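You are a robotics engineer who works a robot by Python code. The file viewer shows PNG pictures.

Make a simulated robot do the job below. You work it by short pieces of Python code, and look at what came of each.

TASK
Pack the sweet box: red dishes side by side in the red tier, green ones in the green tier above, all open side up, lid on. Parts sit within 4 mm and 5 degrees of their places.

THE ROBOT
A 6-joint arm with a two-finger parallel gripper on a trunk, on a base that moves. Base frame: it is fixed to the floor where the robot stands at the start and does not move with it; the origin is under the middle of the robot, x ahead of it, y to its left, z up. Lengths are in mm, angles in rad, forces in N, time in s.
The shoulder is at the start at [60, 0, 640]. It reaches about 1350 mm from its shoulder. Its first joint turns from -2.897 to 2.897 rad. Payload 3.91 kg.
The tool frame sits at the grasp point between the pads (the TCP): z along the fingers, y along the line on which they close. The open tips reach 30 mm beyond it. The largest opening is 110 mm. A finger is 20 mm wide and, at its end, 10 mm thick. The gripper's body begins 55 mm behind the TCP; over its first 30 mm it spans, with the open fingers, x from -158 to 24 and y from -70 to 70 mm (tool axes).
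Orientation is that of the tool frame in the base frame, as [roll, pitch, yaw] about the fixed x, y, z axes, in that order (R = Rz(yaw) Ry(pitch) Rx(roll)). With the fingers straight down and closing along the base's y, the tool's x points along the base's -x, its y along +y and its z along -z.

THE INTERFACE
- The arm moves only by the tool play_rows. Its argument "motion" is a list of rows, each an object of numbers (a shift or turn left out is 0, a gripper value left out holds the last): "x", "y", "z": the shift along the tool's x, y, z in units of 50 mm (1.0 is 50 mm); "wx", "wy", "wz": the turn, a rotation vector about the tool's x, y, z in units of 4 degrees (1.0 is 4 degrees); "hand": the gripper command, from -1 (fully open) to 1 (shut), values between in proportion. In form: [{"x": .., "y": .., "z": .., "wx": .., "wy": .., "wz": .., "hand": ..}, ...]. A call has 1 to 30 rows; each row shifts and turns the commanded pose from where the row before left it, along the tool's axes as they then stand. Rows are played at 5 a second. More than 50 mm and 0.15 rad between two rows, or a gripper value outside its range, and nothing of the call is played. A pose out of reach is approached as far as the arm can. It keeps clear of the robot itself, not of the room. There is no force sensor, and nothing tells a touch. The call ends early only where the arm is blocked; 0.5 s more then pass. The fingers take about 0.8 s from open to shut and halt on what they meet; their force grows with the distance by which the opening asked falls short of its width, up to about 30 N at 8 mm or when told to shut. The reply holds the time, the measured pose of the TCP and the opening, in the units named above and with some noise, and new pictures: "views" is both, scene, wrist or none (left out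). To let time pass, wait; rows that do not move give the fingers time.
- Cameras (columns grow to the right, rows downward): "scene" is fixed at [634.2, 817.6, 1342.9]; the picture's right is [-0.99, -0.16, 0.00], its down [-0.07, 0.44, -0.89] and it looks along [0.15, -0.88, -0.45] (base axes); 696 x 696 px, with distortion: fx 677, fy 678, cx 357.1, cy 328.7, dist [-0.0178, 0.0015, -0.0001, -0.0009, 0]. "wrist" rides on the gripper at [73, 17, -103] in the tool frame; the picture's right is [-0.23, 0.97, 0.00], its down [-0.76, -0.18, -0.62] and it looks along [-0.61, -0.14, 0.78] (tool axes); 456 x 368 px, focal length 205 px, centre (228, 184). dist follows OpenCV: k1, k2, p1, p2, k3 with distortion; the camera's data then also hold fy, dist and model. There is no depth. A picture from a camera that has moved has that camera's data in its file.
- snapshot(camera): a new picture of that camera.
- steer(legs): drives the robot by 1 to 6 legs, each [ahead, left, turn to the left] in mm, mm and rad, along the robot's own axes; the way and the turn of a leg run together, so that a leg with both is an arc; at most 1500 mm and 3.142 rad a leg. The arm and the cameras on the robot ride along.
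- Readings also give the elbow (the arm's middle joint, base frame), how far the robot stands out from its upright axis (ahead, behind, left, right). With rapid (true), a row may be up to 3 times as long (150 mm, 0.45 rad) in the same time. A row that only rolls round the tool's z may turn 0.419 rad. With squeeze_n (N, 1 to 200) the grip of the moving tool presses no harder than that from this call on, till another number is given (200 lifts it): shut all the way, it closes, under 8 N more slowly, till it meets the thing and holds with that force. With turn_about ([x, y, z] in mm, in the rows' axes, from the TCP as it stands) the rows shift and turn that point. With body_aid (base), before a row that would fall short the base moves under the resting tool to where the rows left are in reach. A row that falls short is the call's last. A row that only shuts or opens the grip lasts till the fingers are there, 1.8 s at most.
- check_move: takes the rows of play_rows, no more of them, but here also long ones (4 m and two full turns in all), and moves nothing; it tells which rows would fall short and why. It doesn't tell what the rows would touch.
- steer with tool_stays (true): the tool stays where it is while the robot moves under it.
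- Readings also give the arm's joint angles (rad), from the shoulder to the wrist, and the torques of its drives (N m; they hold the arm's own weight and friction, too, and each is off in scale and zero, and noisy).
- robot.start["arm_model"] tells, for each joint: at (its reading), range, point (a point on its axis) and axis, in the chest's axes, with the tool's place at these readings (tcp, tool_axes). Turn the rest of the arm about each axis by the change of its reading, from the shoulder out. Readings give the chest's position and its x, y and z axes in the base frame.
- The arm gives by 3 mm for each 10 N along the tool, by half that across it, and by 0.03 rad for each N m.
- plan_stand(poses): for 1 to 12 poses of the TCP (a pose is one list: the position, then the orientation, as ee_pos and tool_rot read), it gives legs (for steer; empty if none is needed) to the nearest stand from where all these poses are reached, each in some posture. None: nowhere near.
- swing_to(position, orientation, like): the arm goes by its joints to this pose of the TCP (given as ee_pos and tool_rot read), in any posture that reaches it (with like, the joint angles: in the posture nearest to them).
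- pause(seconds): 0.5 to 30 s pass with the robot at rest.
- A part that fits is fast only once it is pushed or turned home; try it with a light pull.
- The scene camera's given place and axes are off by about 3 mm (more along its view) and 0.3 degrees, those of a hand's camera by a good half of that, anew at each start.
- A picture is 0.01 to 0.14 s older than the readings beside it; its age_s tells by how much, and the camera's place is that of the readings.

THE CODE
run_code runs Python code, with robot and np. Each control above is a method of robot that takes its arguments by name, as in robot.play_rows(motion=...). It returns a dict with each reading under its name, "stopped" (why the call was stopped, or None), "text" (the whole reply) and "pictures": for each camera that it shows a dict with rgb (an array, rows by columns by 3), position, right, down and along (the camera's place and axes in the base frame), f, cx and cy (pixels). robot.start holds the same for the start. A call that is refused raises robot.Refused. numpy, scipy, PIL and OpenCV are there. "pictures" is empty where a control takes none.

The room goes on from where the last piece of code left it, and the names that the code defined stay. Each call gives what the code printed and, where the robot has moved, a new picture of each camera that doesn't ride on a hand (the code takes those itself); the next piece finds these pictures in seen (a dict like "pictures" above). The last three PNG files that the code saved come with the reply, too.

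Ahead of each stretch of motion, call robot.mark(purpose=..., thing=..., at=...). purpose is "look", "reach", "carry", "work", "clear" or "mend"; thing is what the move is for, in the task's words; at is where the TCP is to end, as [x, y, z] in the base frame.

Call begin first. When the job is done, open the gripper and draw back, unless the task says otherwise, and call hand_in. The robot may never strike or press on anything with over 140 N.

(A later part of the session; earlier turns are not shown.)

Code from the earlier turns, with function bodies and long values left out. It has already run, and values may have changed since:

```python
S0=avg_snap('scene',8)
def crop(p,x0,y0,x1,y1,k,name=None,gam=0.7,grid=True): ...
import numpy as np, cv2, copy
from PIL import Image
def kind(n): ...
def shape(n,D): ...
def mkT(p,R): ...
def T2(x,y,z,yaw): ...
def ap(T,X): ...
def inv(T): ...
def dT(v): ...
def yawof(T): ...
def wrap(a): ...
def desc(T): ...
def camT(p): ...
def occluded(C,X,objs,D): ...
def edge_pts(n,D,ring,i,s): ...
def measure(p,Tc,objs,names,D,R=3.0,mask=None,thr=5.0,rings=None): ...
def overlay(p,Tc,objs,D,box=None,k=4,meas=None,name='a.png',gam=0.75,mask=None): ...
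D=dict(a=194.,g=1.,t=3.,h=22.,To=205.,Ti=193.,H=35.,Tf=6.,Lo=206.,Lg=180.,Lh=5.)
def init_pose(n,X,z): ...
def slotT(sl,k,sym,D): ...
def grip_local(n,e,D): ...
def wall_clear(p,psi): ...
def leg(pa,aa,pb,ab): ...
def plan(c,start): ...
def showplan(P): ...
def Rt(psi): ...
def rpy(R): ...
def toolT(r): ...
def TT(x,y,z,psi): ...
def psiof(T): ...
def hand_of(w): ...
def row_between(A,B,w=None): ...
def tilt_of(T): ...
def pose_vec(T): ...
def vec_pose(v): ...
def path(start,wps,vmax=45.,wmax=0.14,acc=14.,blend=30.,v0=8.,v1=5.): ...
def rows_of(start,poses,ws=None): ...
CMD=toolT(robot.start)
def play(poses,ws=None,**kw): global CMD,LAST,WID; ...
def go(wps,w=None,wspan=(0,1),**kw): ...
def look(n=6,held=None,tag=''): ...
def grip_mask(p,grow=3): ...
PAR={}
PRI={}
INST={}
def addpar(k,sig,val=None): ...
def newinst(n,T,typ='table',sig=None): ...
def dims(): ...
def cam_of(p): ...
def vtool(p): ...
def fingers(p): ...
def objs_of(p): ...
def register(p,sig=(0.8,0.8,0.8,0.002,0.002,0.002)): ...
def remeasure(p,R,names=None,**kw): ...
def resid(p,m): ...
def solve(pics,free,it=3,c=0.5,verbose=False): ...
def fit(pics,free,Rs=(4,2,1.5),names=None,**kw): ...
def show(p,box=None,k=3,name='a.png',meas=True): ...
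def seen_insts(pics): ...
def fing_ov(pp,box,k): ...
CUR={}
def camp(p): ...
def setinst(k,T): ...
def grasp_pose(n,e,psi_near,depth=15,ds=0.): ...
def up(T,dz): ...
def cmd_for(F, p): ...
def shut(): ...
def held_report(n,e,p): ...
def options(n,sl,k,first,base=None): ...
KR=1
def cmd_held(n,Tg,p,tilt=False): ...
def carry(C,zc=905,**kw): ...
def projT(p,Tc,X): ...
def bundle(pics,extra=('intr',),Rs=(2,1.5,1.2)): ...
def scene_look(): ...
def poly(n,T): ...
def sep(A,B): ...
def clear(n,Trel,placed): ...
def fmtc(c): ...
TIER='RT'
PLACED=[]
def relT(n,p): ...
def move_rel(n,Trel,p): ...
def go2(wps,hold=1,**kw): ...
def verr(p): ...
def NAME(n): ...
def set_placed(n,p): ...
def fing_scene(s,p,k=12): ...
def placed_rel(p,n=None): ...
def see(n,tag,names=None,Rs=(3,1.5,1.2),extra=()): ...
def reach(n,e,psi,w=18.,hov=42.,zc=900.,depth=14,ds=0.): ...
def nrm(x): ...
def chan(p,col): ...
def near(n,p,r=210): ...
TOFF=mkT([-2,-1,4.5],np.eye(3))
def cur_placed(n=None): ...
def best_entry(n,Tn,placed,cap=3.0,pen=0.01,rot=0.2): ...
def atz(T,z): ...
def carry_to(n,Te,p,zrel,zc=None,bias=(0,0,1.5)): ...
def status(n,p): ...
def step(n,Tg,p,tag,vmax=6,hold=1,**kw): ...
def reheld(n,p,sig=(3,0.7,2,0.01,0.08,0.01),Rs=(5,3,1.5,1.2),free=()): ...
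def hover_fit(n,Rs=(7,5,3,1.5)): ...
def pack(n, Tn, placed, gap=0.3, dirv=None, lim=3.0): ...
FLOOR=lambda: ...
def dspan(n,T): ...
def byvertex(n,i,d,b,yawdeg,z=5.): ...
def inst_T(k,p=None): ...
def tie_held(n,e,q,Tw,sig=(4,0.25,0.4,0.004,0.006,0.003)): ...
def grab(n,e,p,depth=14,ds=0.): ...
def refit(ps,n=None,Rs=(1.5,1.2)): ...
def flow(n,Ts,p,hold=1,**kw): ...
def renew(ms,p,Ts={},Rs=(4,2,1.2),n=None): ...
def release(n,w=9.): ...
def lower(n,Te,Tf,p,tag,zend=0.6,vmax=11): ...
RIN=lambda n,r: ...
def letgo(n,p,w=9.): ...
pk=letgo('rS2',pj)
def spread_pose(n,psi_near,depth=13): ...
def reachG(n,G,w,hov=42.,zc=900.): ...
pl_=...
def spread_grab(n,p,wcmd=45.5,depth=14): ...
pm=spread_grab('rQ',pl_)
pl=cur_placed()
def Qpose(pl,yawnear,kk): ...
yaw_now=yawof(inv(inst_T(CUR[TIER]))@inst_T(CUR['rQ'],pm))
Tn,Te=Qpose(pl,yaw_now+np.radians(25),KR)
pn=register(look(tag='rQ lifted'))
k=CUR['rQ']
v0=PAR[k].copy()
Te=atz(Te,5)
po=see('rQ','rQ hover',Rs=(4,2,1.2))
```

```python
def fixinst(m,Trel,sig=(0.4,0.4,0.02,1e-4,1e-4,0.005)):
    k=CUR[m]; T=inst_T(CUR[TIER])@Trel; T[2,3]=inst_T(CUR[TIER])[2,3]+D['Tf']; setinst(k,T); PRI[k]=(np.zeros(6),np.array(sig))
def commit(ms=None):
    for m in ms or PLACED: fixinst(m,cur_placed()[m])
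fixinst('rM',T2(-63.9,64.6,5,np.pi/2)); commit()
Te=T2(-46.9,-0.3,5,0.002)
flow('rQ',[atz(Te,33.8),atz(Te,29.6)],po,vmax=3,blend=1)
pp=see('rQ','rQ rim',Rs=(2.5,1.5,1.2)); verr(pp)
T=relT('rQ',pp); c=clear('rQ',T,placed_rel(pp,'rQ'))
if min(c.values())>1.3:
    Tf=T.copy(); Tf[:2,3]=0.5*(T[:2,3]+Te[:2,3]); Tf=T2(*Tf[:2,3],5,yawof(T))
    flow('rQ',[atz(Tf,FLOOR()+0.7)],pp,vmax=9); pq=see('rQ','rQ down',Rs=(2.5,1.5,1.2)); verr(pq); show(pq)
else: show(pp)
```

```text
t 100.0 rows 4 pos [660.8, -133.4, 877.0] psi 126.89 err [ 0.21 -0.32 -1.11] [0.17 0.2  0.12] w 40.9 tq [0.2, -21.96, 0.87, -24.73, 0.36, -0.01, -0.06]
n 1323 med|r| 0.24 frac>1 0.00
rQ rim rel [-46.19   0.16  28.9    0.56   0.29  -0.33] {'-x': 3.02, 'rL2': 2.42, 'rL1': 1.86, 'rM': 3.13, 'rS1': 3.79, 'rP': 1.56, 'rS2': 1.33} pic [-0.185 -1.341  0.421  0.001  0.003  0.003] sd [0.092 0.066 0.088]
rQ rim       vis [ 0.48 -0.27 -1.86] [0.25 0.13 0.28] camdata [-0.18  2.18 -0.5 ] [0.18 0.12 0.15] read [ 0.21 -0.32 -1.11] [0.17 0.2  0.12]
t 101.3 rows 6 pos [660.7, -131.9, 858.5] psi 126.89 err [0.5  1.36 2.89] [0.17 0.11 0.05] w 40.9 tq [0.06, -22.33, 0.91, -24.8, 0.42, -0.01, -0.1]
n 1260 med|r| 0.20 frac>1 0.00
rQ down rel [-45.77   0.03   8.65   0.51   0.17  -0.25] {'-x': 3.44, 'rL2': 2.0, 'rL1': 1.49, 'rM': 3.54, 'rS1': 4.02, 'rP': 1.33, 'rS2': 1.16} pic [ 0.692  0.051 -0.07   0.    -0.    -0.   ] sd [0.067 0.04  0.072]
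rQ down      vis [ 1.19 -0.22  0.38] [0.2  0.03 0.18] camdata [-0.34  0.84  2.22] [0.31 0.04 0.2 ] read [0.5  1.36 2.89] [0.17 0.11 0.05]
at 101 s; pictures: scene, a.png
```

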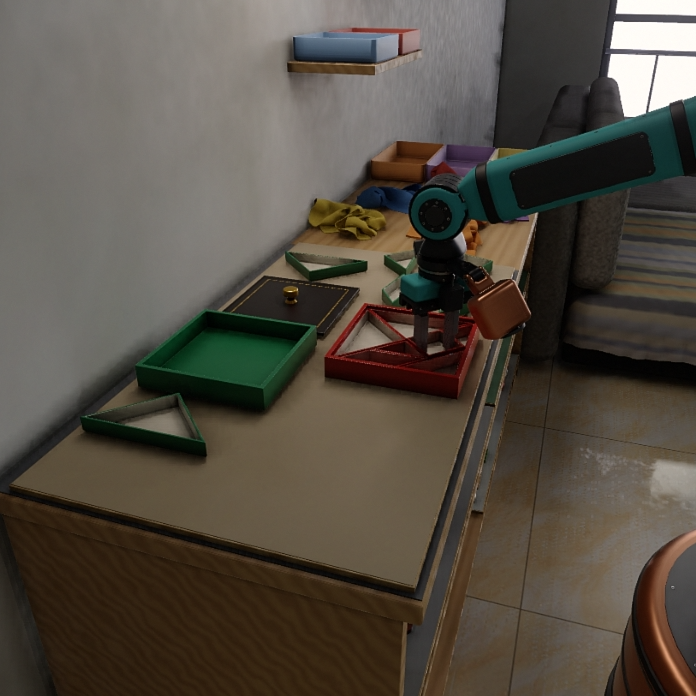

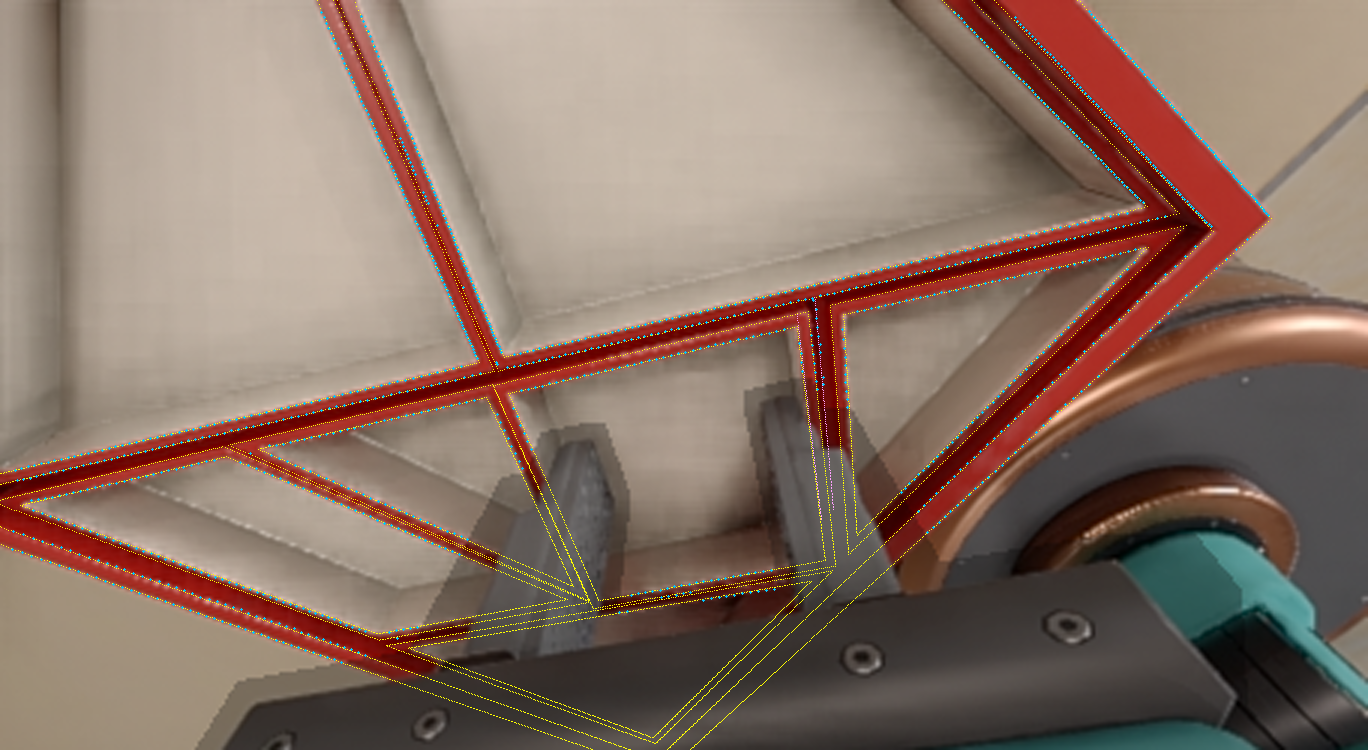

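```python
C=move_rel('rQ',T2(-47.2,-0.2,6.2,0.002),pq); play([C,C])
pr=see('rQ','rQ down2',Rs=(2.5,1.5,1.2))
def release(n,w=9.):
    robot.mark(purpose='clear',thing=NAME(n),at=up(CMD,45)[:3,3].round().tolist())
    play([CMD,CMD],[38.,30.] if kind(n)=='Q' else [5.5,w])
ps_=letgo('rQ',pr); show(ps_)
GTp=inst_T(CUR['GT']); print(desc(GTp))
```

```text
t 102.0 rows 2 pos [659.9, -132.0, 854.6] psi 126.37 err [1.15 1.28 1.43] [0.05 0.11 0.04] w 40.9 tq [0.03, -22.33, 0.93, -24.77, 0.38, -0.03, -0.04]
n 1289 med|r| 0.20 frac>1 0.00
rQ down2 rel [-47.29   0.     5.85  -0.     0.24  -0.28] {'-x': 1.92, 'rL2': 2.9, 'rL1': 2.67, 'rM': 2.78, 'rS1': 3.22, 'rP': 2.12, 'rS2': 2.31} pic [ 0.106 -1.598  0.362 -0.001 -0.     0.002] sd [0.063 0.036 0.073]
t 102.8 rows 2 pos [659.5, -132.3, 855.0] psi 126.37 err [0.75 0.98 1.83] [0.05 0.2  0.11] w 29.8 tq [-0.35, -22.51, 1.08, -24.79, 0.4, 0.06, -0.01]
n 1211 med|r| 0.20 frac>1 0.01
n 69 med|r| 0.09 frac>1 0.00
n 1311 med|r| 0.19 frac>1 0.01
rQ free [-46.99  -0.22   5.71  -0.04   0.    -0.  ] moved [ 0.3  -0.23] {'-x': 2.21, 'rL2': 2.52, 'rL1': 2.28, 'rM': 3.13, 'rS1': 3.28, 'rP': 2.05, 'rS2': 2.24}
[970.65 -59.87 815.26  -8.45  -0.01  -0.02]
at 103 s; pictures: scene, a.png
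```

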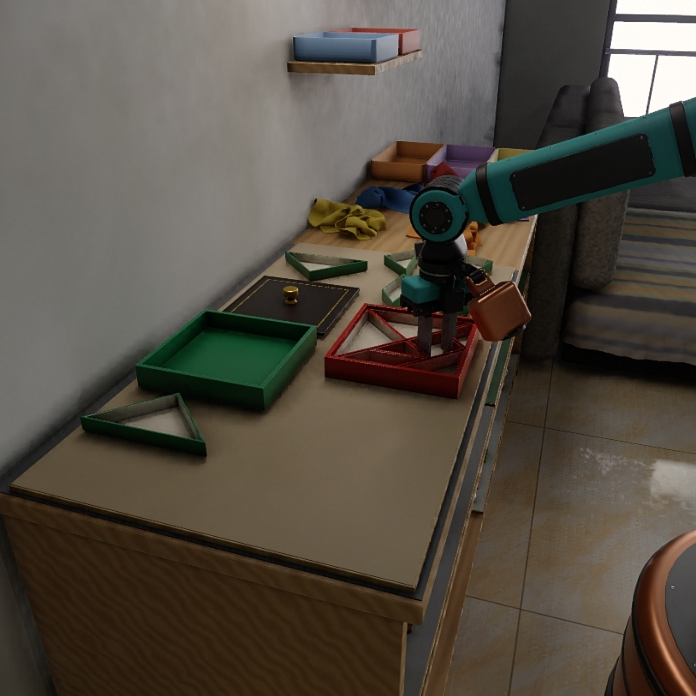

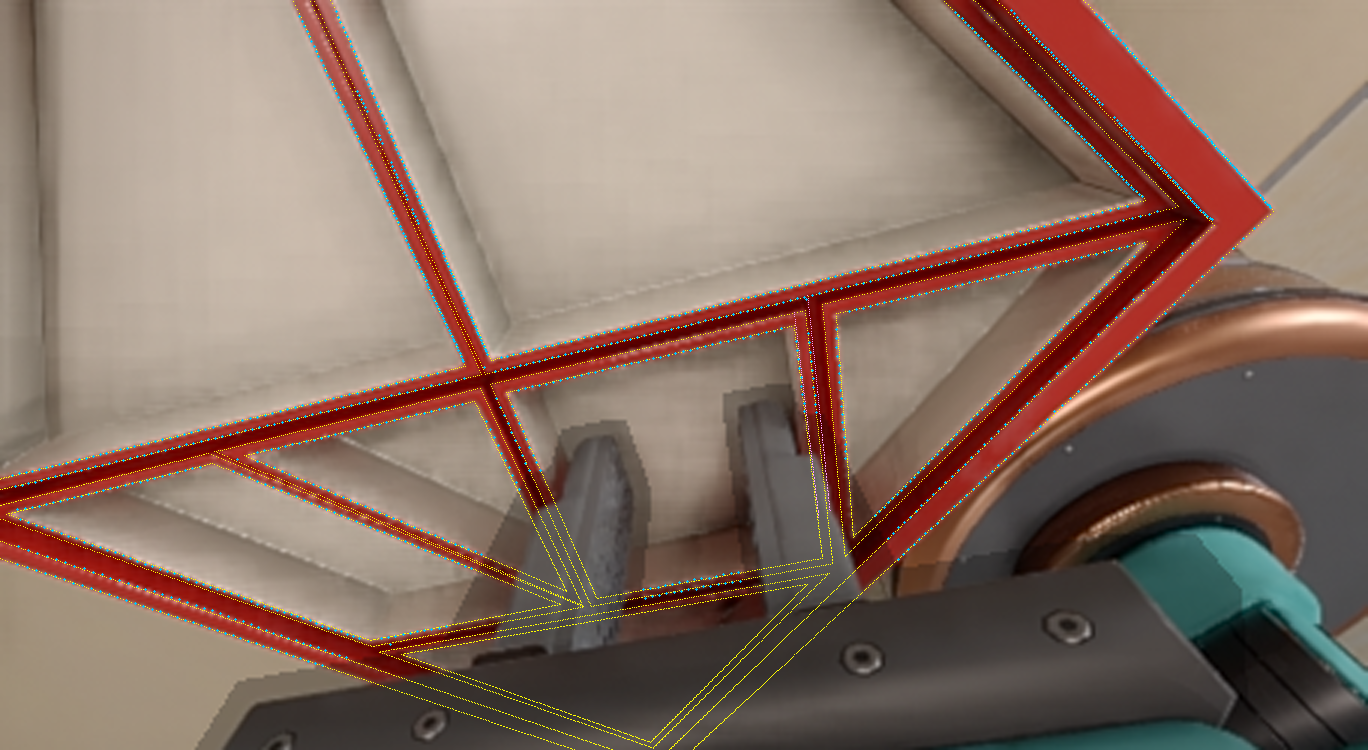

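```python
G=grasp_pose('GT',3,np.radians(81),depth=23); print(pose_vec(G))
reachG('GT',G,24,hov=72,zc=915)
pt=register(look(tag='hover GT'),sig=(1.5,1.5,1.5,.003,.003,.003)); pt['skip']=['gL1','gM','gQ','gS1','gL2']
fit([pt],[pt['key']],Rs=(4,2,1.5),names=['RT']+PLACED); print(PAR[pt['key']])
for m in PLACED: PRI[CUR[m]]=(PAR[CUR[m]].copy(),np.array([1,1,0.02,1e-4,1e-4,0.02]))
sd=fit([pt],[pt['key'],CUR['GT']]+[CUR[m] for m in PLACED],Rs=(3,1.5,1.2),names=['RT','GT']+PLACED); print(desc(inst_T(CUR['GT'])),sd[CUR['GT']]); status(None,pt); verr(pt)
show(pt); S5=scene_look(); crop(S5,120,290,490,420,4,'b.png',grid=False);
```

```text
[872.659 -45.312 854.528   1.423   0.      0.      0.   ]
t 105.5 rows 11 pos [873.5, -44.2, 927.9] psi 81.68 err [0.84 1.11 1.37] [ 0.14 -0.04  0.1 ] w 23.4 tq [0.21, -35.32, 0.89, -25.68, 0.48, -0.1, -0.09]
n 679 med|r| 0.26 frac>1 0.05
[ 0.035 -0.532 -0.886  0.    -0.001 -0.002]
n 1033 med|r| 0.12 frac>1 0.00
[971.95 -60.26 815.28  -8.5   -0.    -0.01] [0.333 0.501 1.222 0.002 0.002 0.003]
   rL2 [64.87 -0.86  5.71 89.97] {'+x': -0.13, '+y': 3.12, '-y': 1.36, 'rL1': 0.97, 'rP': 3.03, 'rS2': 2.62, 'rQ': 2.77}
   rL1 [  1.48 -64.32   5.71   0.15] {'+x': 0.68, '-x': 3.8, '-y': 0.23, 'rL2': 0.97, 'rS1': 2.1, 'rS2': 3.5, 'rQ': 2.28}
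   rM [-63.68  64.31   5.71  90.2 ] {'-x': 1.01, '+y': 0.27, 'rS1': 6.19, 'rP': 2.38, 'rS2': 3.75, 'rQ': 2.55}
   rS1 [-79.78 -49.44   5.71 179.89] {'-x': 0.86, '-y': 0.66, 'rL1': 2.1, 'rM': 6.19, 'rQ': 3.28}
   rP [24.22 71.91  5.71 90.27] {'+x': 2.04, '+y': 0.52, 'rL2': 3.03, 'rM': 2.38, 'rS2': 1.22, 'rQ': 2.7}
   rS2 [ 1.08 32.39  5.71 90.2 ] {'rL2': 2.62, 'rL1': 3.5, 'rM': 3.75, 'rP': 1.22, 'rQ': 2.24}
   rQ [-46.99  -0.22   5.71  -0.04] {'-x': 2.21, 'rL2': 2.77, 'rL1': 2.28, 'rM': 2.55, 'rS1': 3.28, 'rP': 2.7, 'rS2': 2.24}
hover GT     vis [-0.1  -0.19 -0.31] [ 0.12 -0.12  0.14] camdata [-0.27  1.54  2.06] [ 0.27 -0.03  0.12] read [0.84 1.11 1.37] [ 0.14 -0.04  0.1 ]
at 106 s; pictures: scene, a.png, b.png
```

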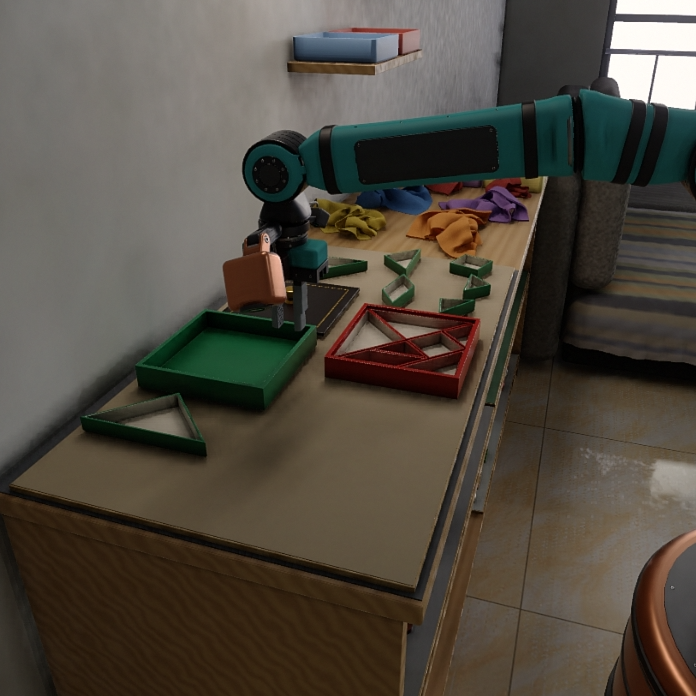

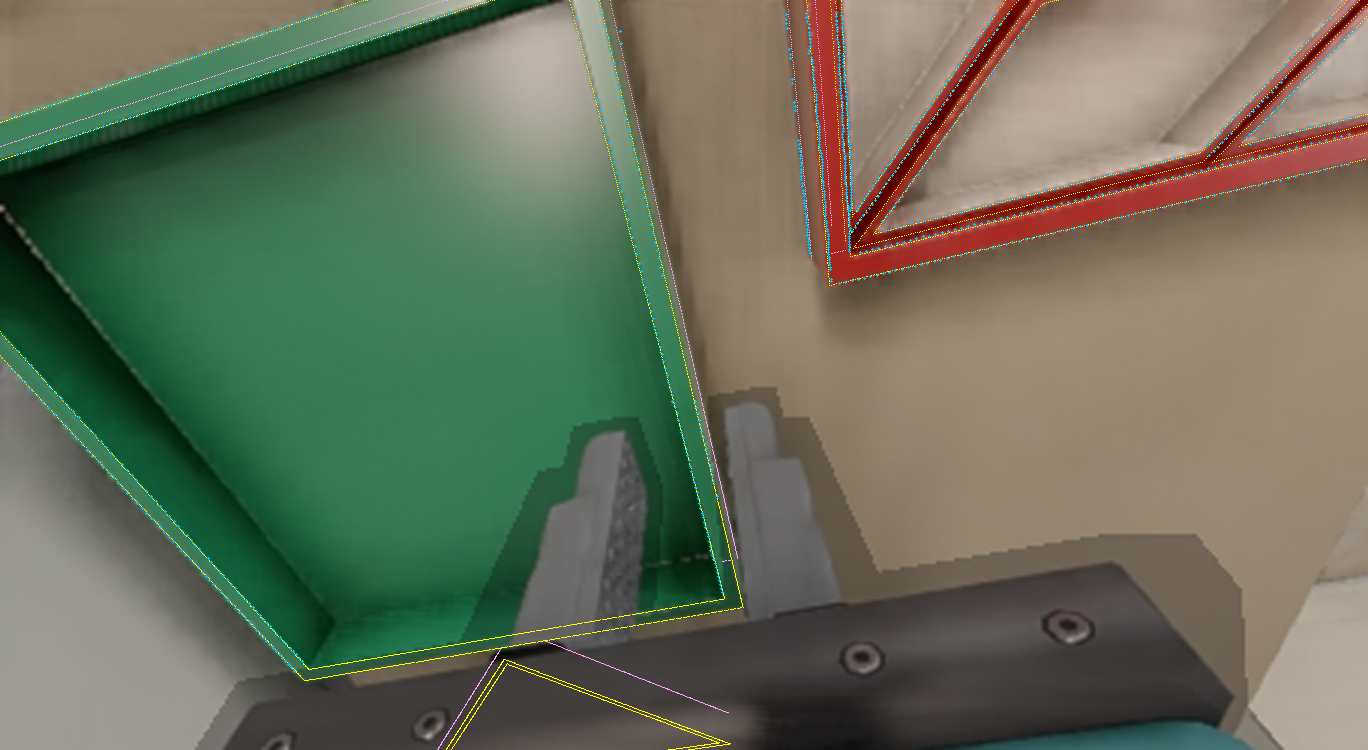

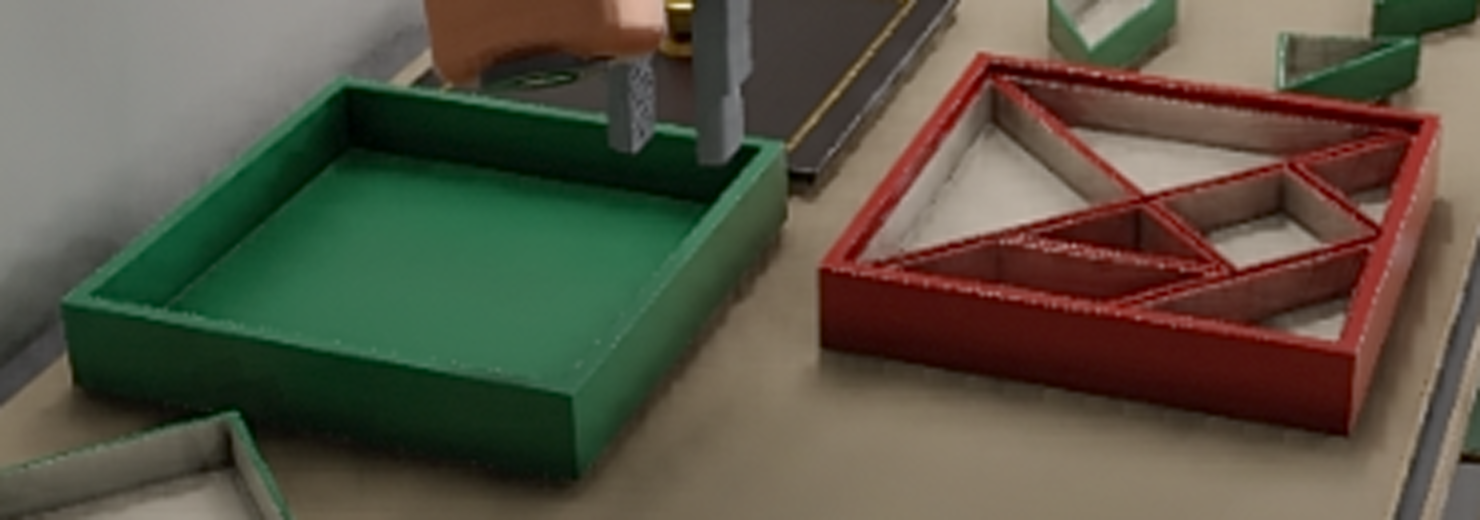

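```python
Tg_=inst_T(CUR['GT']); hw=D['Ti']/2
zs=np.arange(0,10,0.25); e=[np.linalg.norm(projT(pt,cam_of(pt),ap(Tg_,[hw,hw,z]))[0]-np.array([335,622])/3) for z in zs]
e2=[]
for z in zs:
    a,b=projT(pt,cam_of(pt),ap(Tg_,[[hw,hw,z],[hw,-hw*0.8,z]])); n_=np.array([b[1]-a[1],a[0]-b[0]]); n_/=np.linalg.norm(n_); e2.append(abs((np.array([60,285])/3-a)@n_))
print('floor at',zs[np.argmin(e)],min(e),zs[np.argmin(e2)],'of',D['H'])
pu=grab('GT',3,pt,depth=24); show(pu);
```

```text
floor at 3.0 0.9665178314620055 3.5 of 32.277473845851326
shift [  1.4  -0.1 -72.7] -0.2
t 108.2 rows 9 pos [873.3, -43.0, 855.4] psi 81.34 err [-0.77  2.44  1.54] [-0.04 -0.11  0.05] w 7.0 tq [0.48, -36.51, 0.89, -25.78, 0.57, 0.0, -0.1]
n 422 med|r| 0.09 frac>1 0.00
n 209 med|r| 0.16 frac>1 0.03
[ 0.123  0.01  -0.084  0.002 -0.001  0.   ]
rim point in finger frame [0.26 0.01 6.34] depth 23.7 wall yaw 0.01 tilt [0.04 0.13]
GT shut      vis [-0.68  0.05  0.12] [-0.08 -0.1   0.05] camdata [0.01 2.23 1.45] [ 0.04 -0.06  0.  ] read [-0.77  2.44  1.54] [-0.04 -0.11  0.05]
at 108 s; pictures: scene, a.png
```

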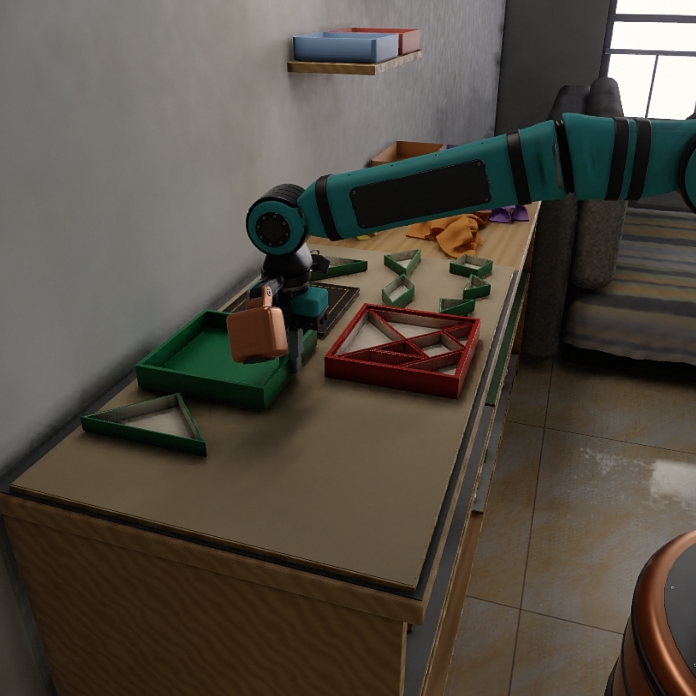

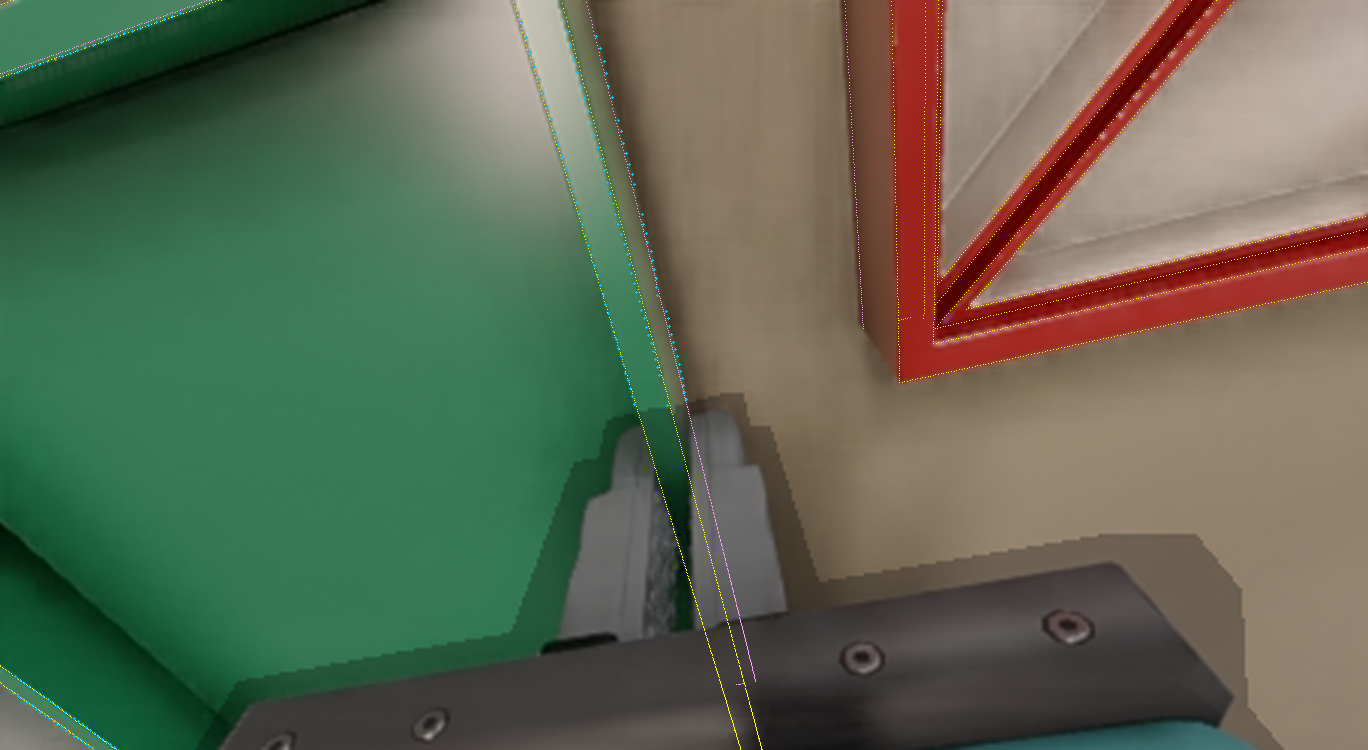

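```python
RTw=inst_T(CUR['RT'])
robot.mark(purpose='carry',thing='green tier',at=ap(RTw,[-99,0,D['H']*2+6])[0].round().tolist())
go([up(CMD,48)],vmax=16,acc=5,v0=3,v1=5)
pv=register(look(tag='GT lifted'),sig=(1.5,1.5,1.5,.003,.003,.003)); fit([pv],[pv['key']],Rs=(3,1.5),names=['RT']+PLACED)
k0=CUR['GT']; k=newinst('GT',INST[k0]['T'],'held',sig=(1,0.5,1,0.08,0.03,0.005)); INST[k]['F']=INST[k0]['F']@dT(PAR[k0]); pv['inst']['GT']=k
sd=fit([pv],[k],Rs=(6,4,2,1.2),names=['GT']); print(PAR[k],sd[k]); print(desc(inst_T(k,pv))); verr(pv); show(pv)
S6=scene_look(); Image.fromarray(np.vstack([crop(S6,120,260,350,420,5,grid=False),overlay(S6,cam_of(S0),objs_of(pv),D,(120,260,350,420),5,None,None)])).save('b.png')
```

```text
t 110.1 rows 6 pos [874.1, -43.9, 903.6] psi 81.34 err [0.03 1.54 1.74] [-0.04 -0.11  0.05] w 7.0 tq [-0.45, -37.6, 1.12, -29.2, 0.35, -0.41, 0.0]
n 777 med|r| 0.13 frac>1 0.00
n 191 med|r| 0.09 frac>1 0.00
[-0.035  0.193 -0.    -0.004 -0.     0.001] [0.327 0.268 0.886 0.004 0.006 0.004]
[970.99 -61.1  861.24  -8.7    0.43   0.01]
GT lifted    vis [-0.49 -0.47 -1.28] [-0.02 -0.06  0.32] camdata [-0.98  1.31  0.08] [ 0.03 -0.01  0.28] read [0.03 1.54 1.74] [-0.04 -0.11  0.05]
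at 110 s; pictures: scene, a.png, b.png
```

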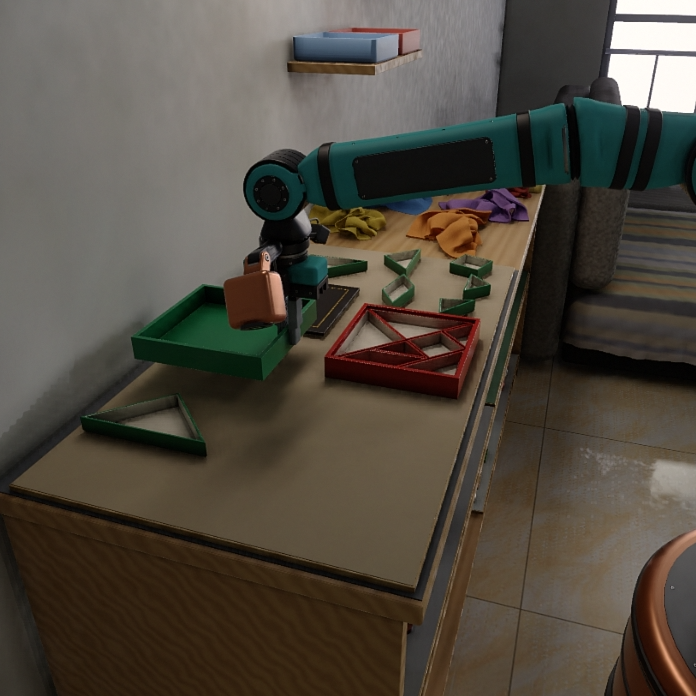

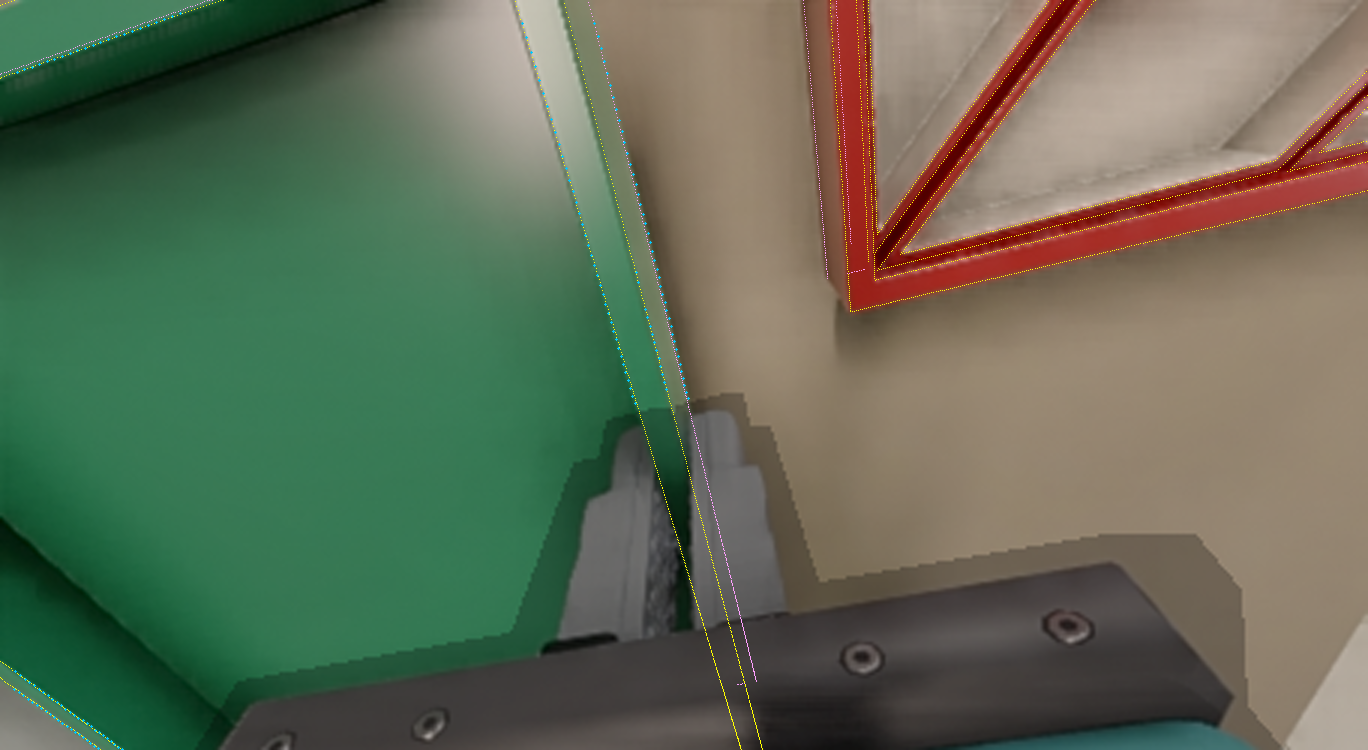

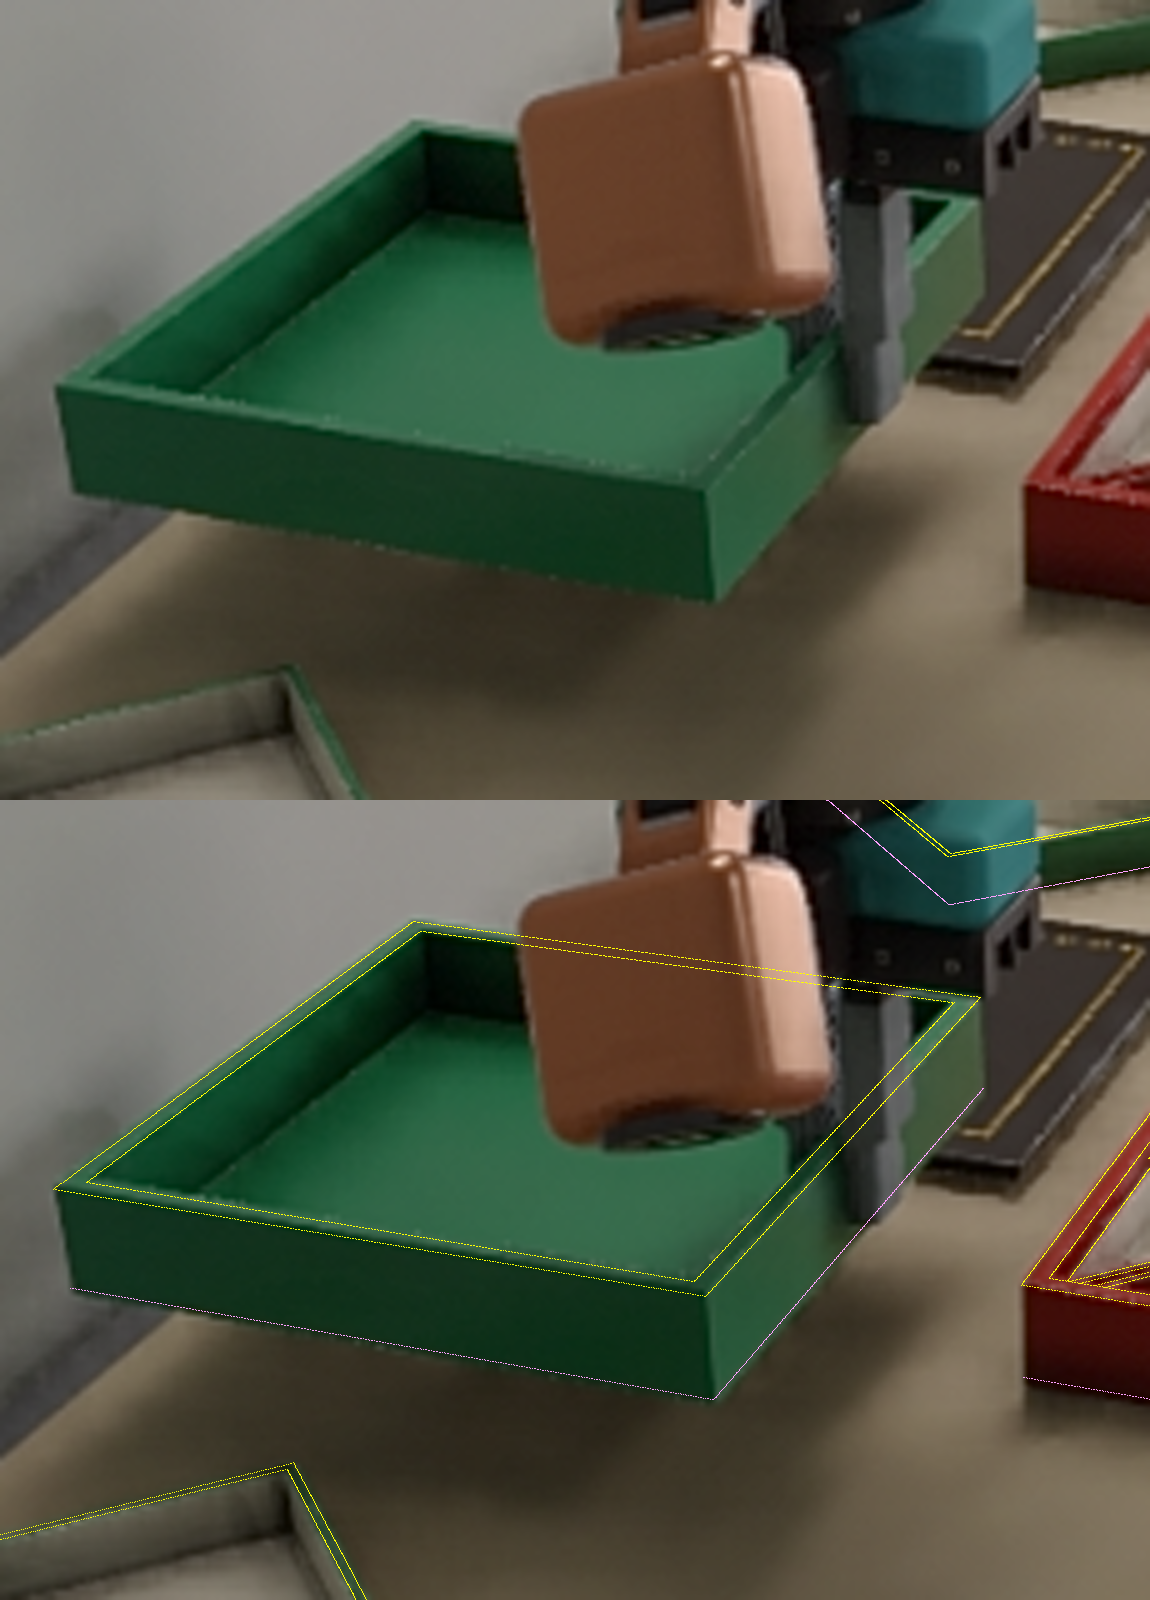

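```python
C=cmd_held('GT',RTw@T2(30,0,D['H']+15,0),pv); print(pose_vec(C)-pose_vec(CMD))
mid=CMD.copy(); mid[:3,3]=0.5*(CMD[:3,3]+C[:3,3])+[0,0,5]
go2([mid,C],vmax=36,acc=9,v0=5,v1=3,blend=60)
def seeT(n,tag,names,Rs=(4,2,1.2),sig=(1.2,1.2,1.2,.003,.003,.003)):
    p=register(look(tag=tag),sig=sig); sd=fit([p],[p['key']],Rs=Rs,names=names)
    print(tag,'rel',desc(relT(n,p)),'pic',PAR[p['key']],'sd',sd[p['key']]); verr(p); return p
pw=seeT('GT','GT over',['GT','RT']+PLACED); show(pw)
S7=scene_look(); overlay(S7,cam_of(S0),objs_of(pw),D,(290,260,500,410),6,None,'b.png');
```

```text
[-235.031  -83.559   -2.97     0.002    0.       0.      -0.   ]
t 112.8 rows 13 pos [640.6, -127.4, 900.1] psi 81.34 err [1.56 1.6  1.21] [-0.18 -0.11  0.05] w 7.0 tq [0.0, -22.65, 0.9, -28.03, 0.43, -0.44, -0.11]
n 413 med|r| 0.25 frac>1 0.03
GT over rel [30.44 -0.1  48.45 -0.07  0.27  0.17] pic [-0.307  0.566 -0.88   0.    -0.     0.001] sd [0.198 0.254 0.466 0.003 0.003 0.002]
GT over      vis [-0.15 -0.44 -0.36] [-0.09 -0.18  0.19] camdata [0.37 0.39 2.29] [-0.08 -0.17  0.2 ] read [1.56 1.6  1.21] [-0.18 -0.11  0.05]
at 113 s; pictures: scene, a.png, b.png
```

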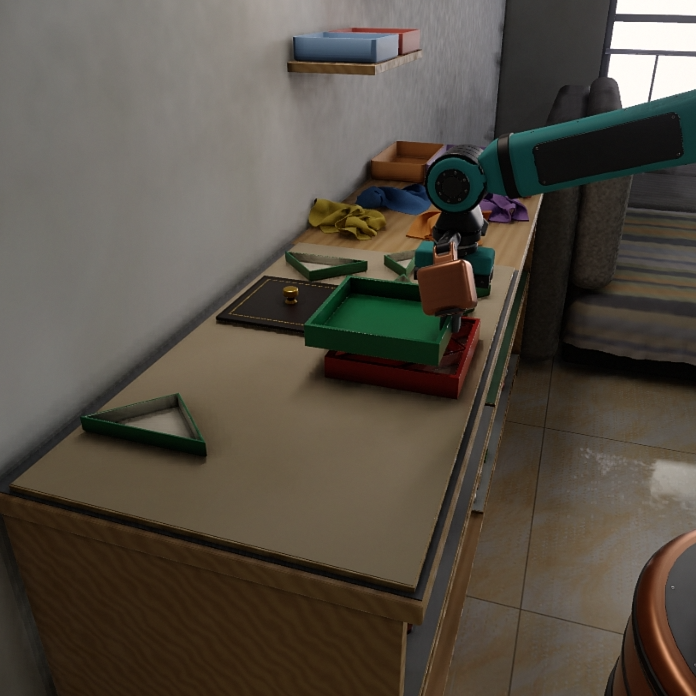

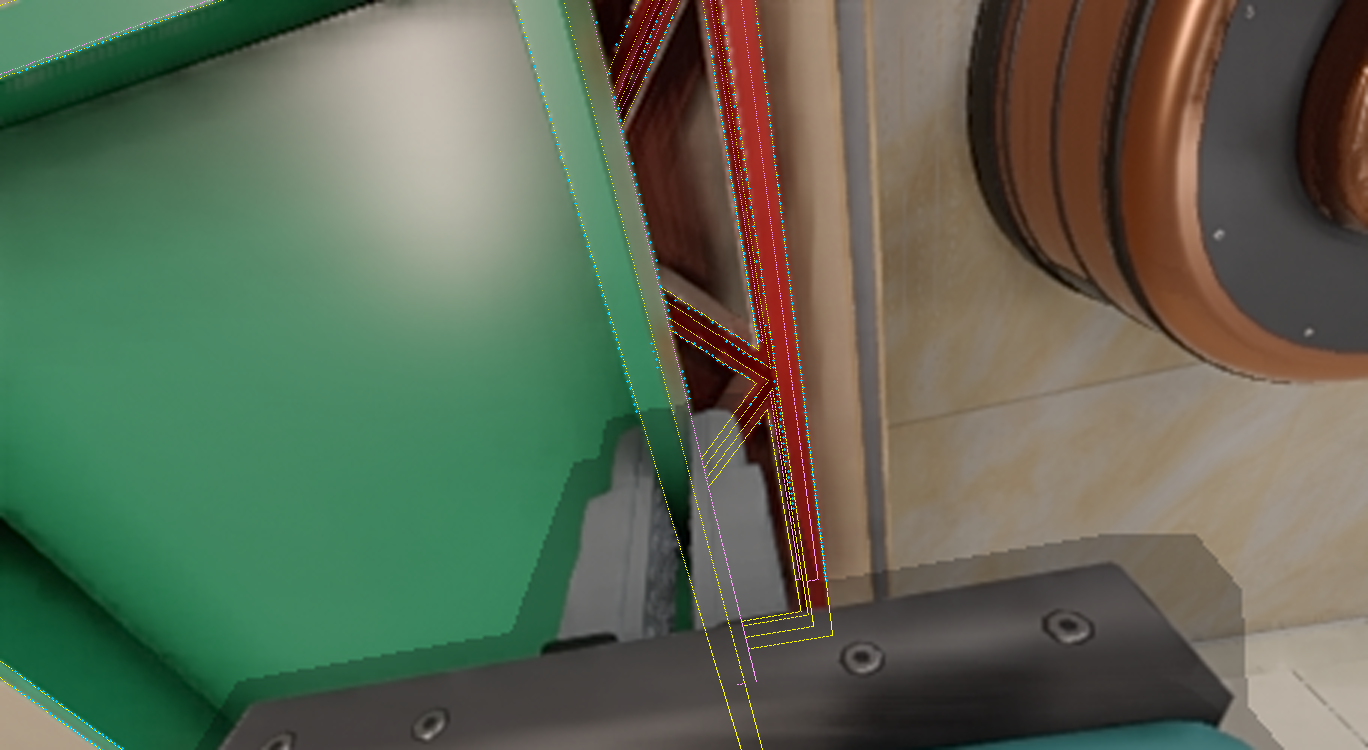

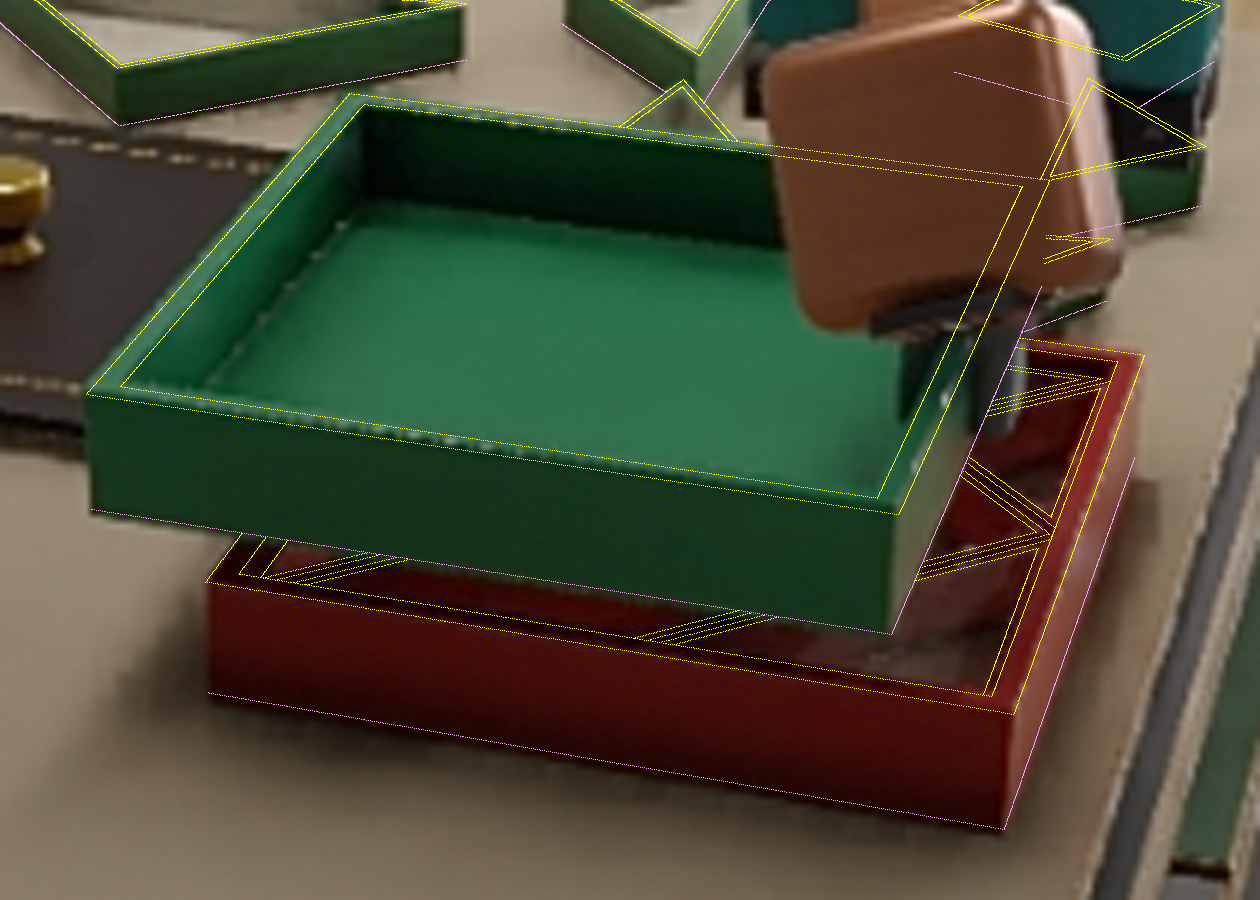

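```python
flow('GT',[T2(8,0,46,0),T2(0,0,44,0),T2(0,0,41.5,0)],pw,vmax=10,blend=4)
px_=seeT('GT','GT above',['GT','RT'],Rs=(3,1.5,1.2),sig=(1.2,0.8,1.0,.003,.003,.003)); show(px_,(100,0,330,220),4)
S8=scene_look(); Image.fromarray(np.vstack([crop(S8,310,265,500,405,6,grid=False),overlay(S8,cam_of(S0),objs_of(px_),D,(310,265,500,405),6,None,None)])).save('b.png')
```

```text
t 114.6 rows 7 pos [608.4, -125.0, 892.9] psi 81.34 err [-0.54 -0.52  0.96] [-0.25 -0.09  0.16] w 7.0 tq [-0.4, -20.15, 0.88, -28.24, 0.46, -0.49, -0.05]
n 230 med|r| 0.19 frac>1 0.00
GT above rel [-0.3   0.29 40.31 -0.18  0.36  0.01] pic [ 0.383 -0.026  0.021 -0.    -0.     0.   ] sd [0.504 0.797 0.998 0.003 0.003 0.003]
GT above     vis [-0.31  0.09 -1.4 ] [-0.27 -0.02  0.25] camdata [-0.49  1.5   0.35] [-0.18  0.02  0.25] read [-0.54 -0.52  0.96] [-0.25 -0.09  0.16]
at 115 s; pictures: scene, a.png, b.png
```

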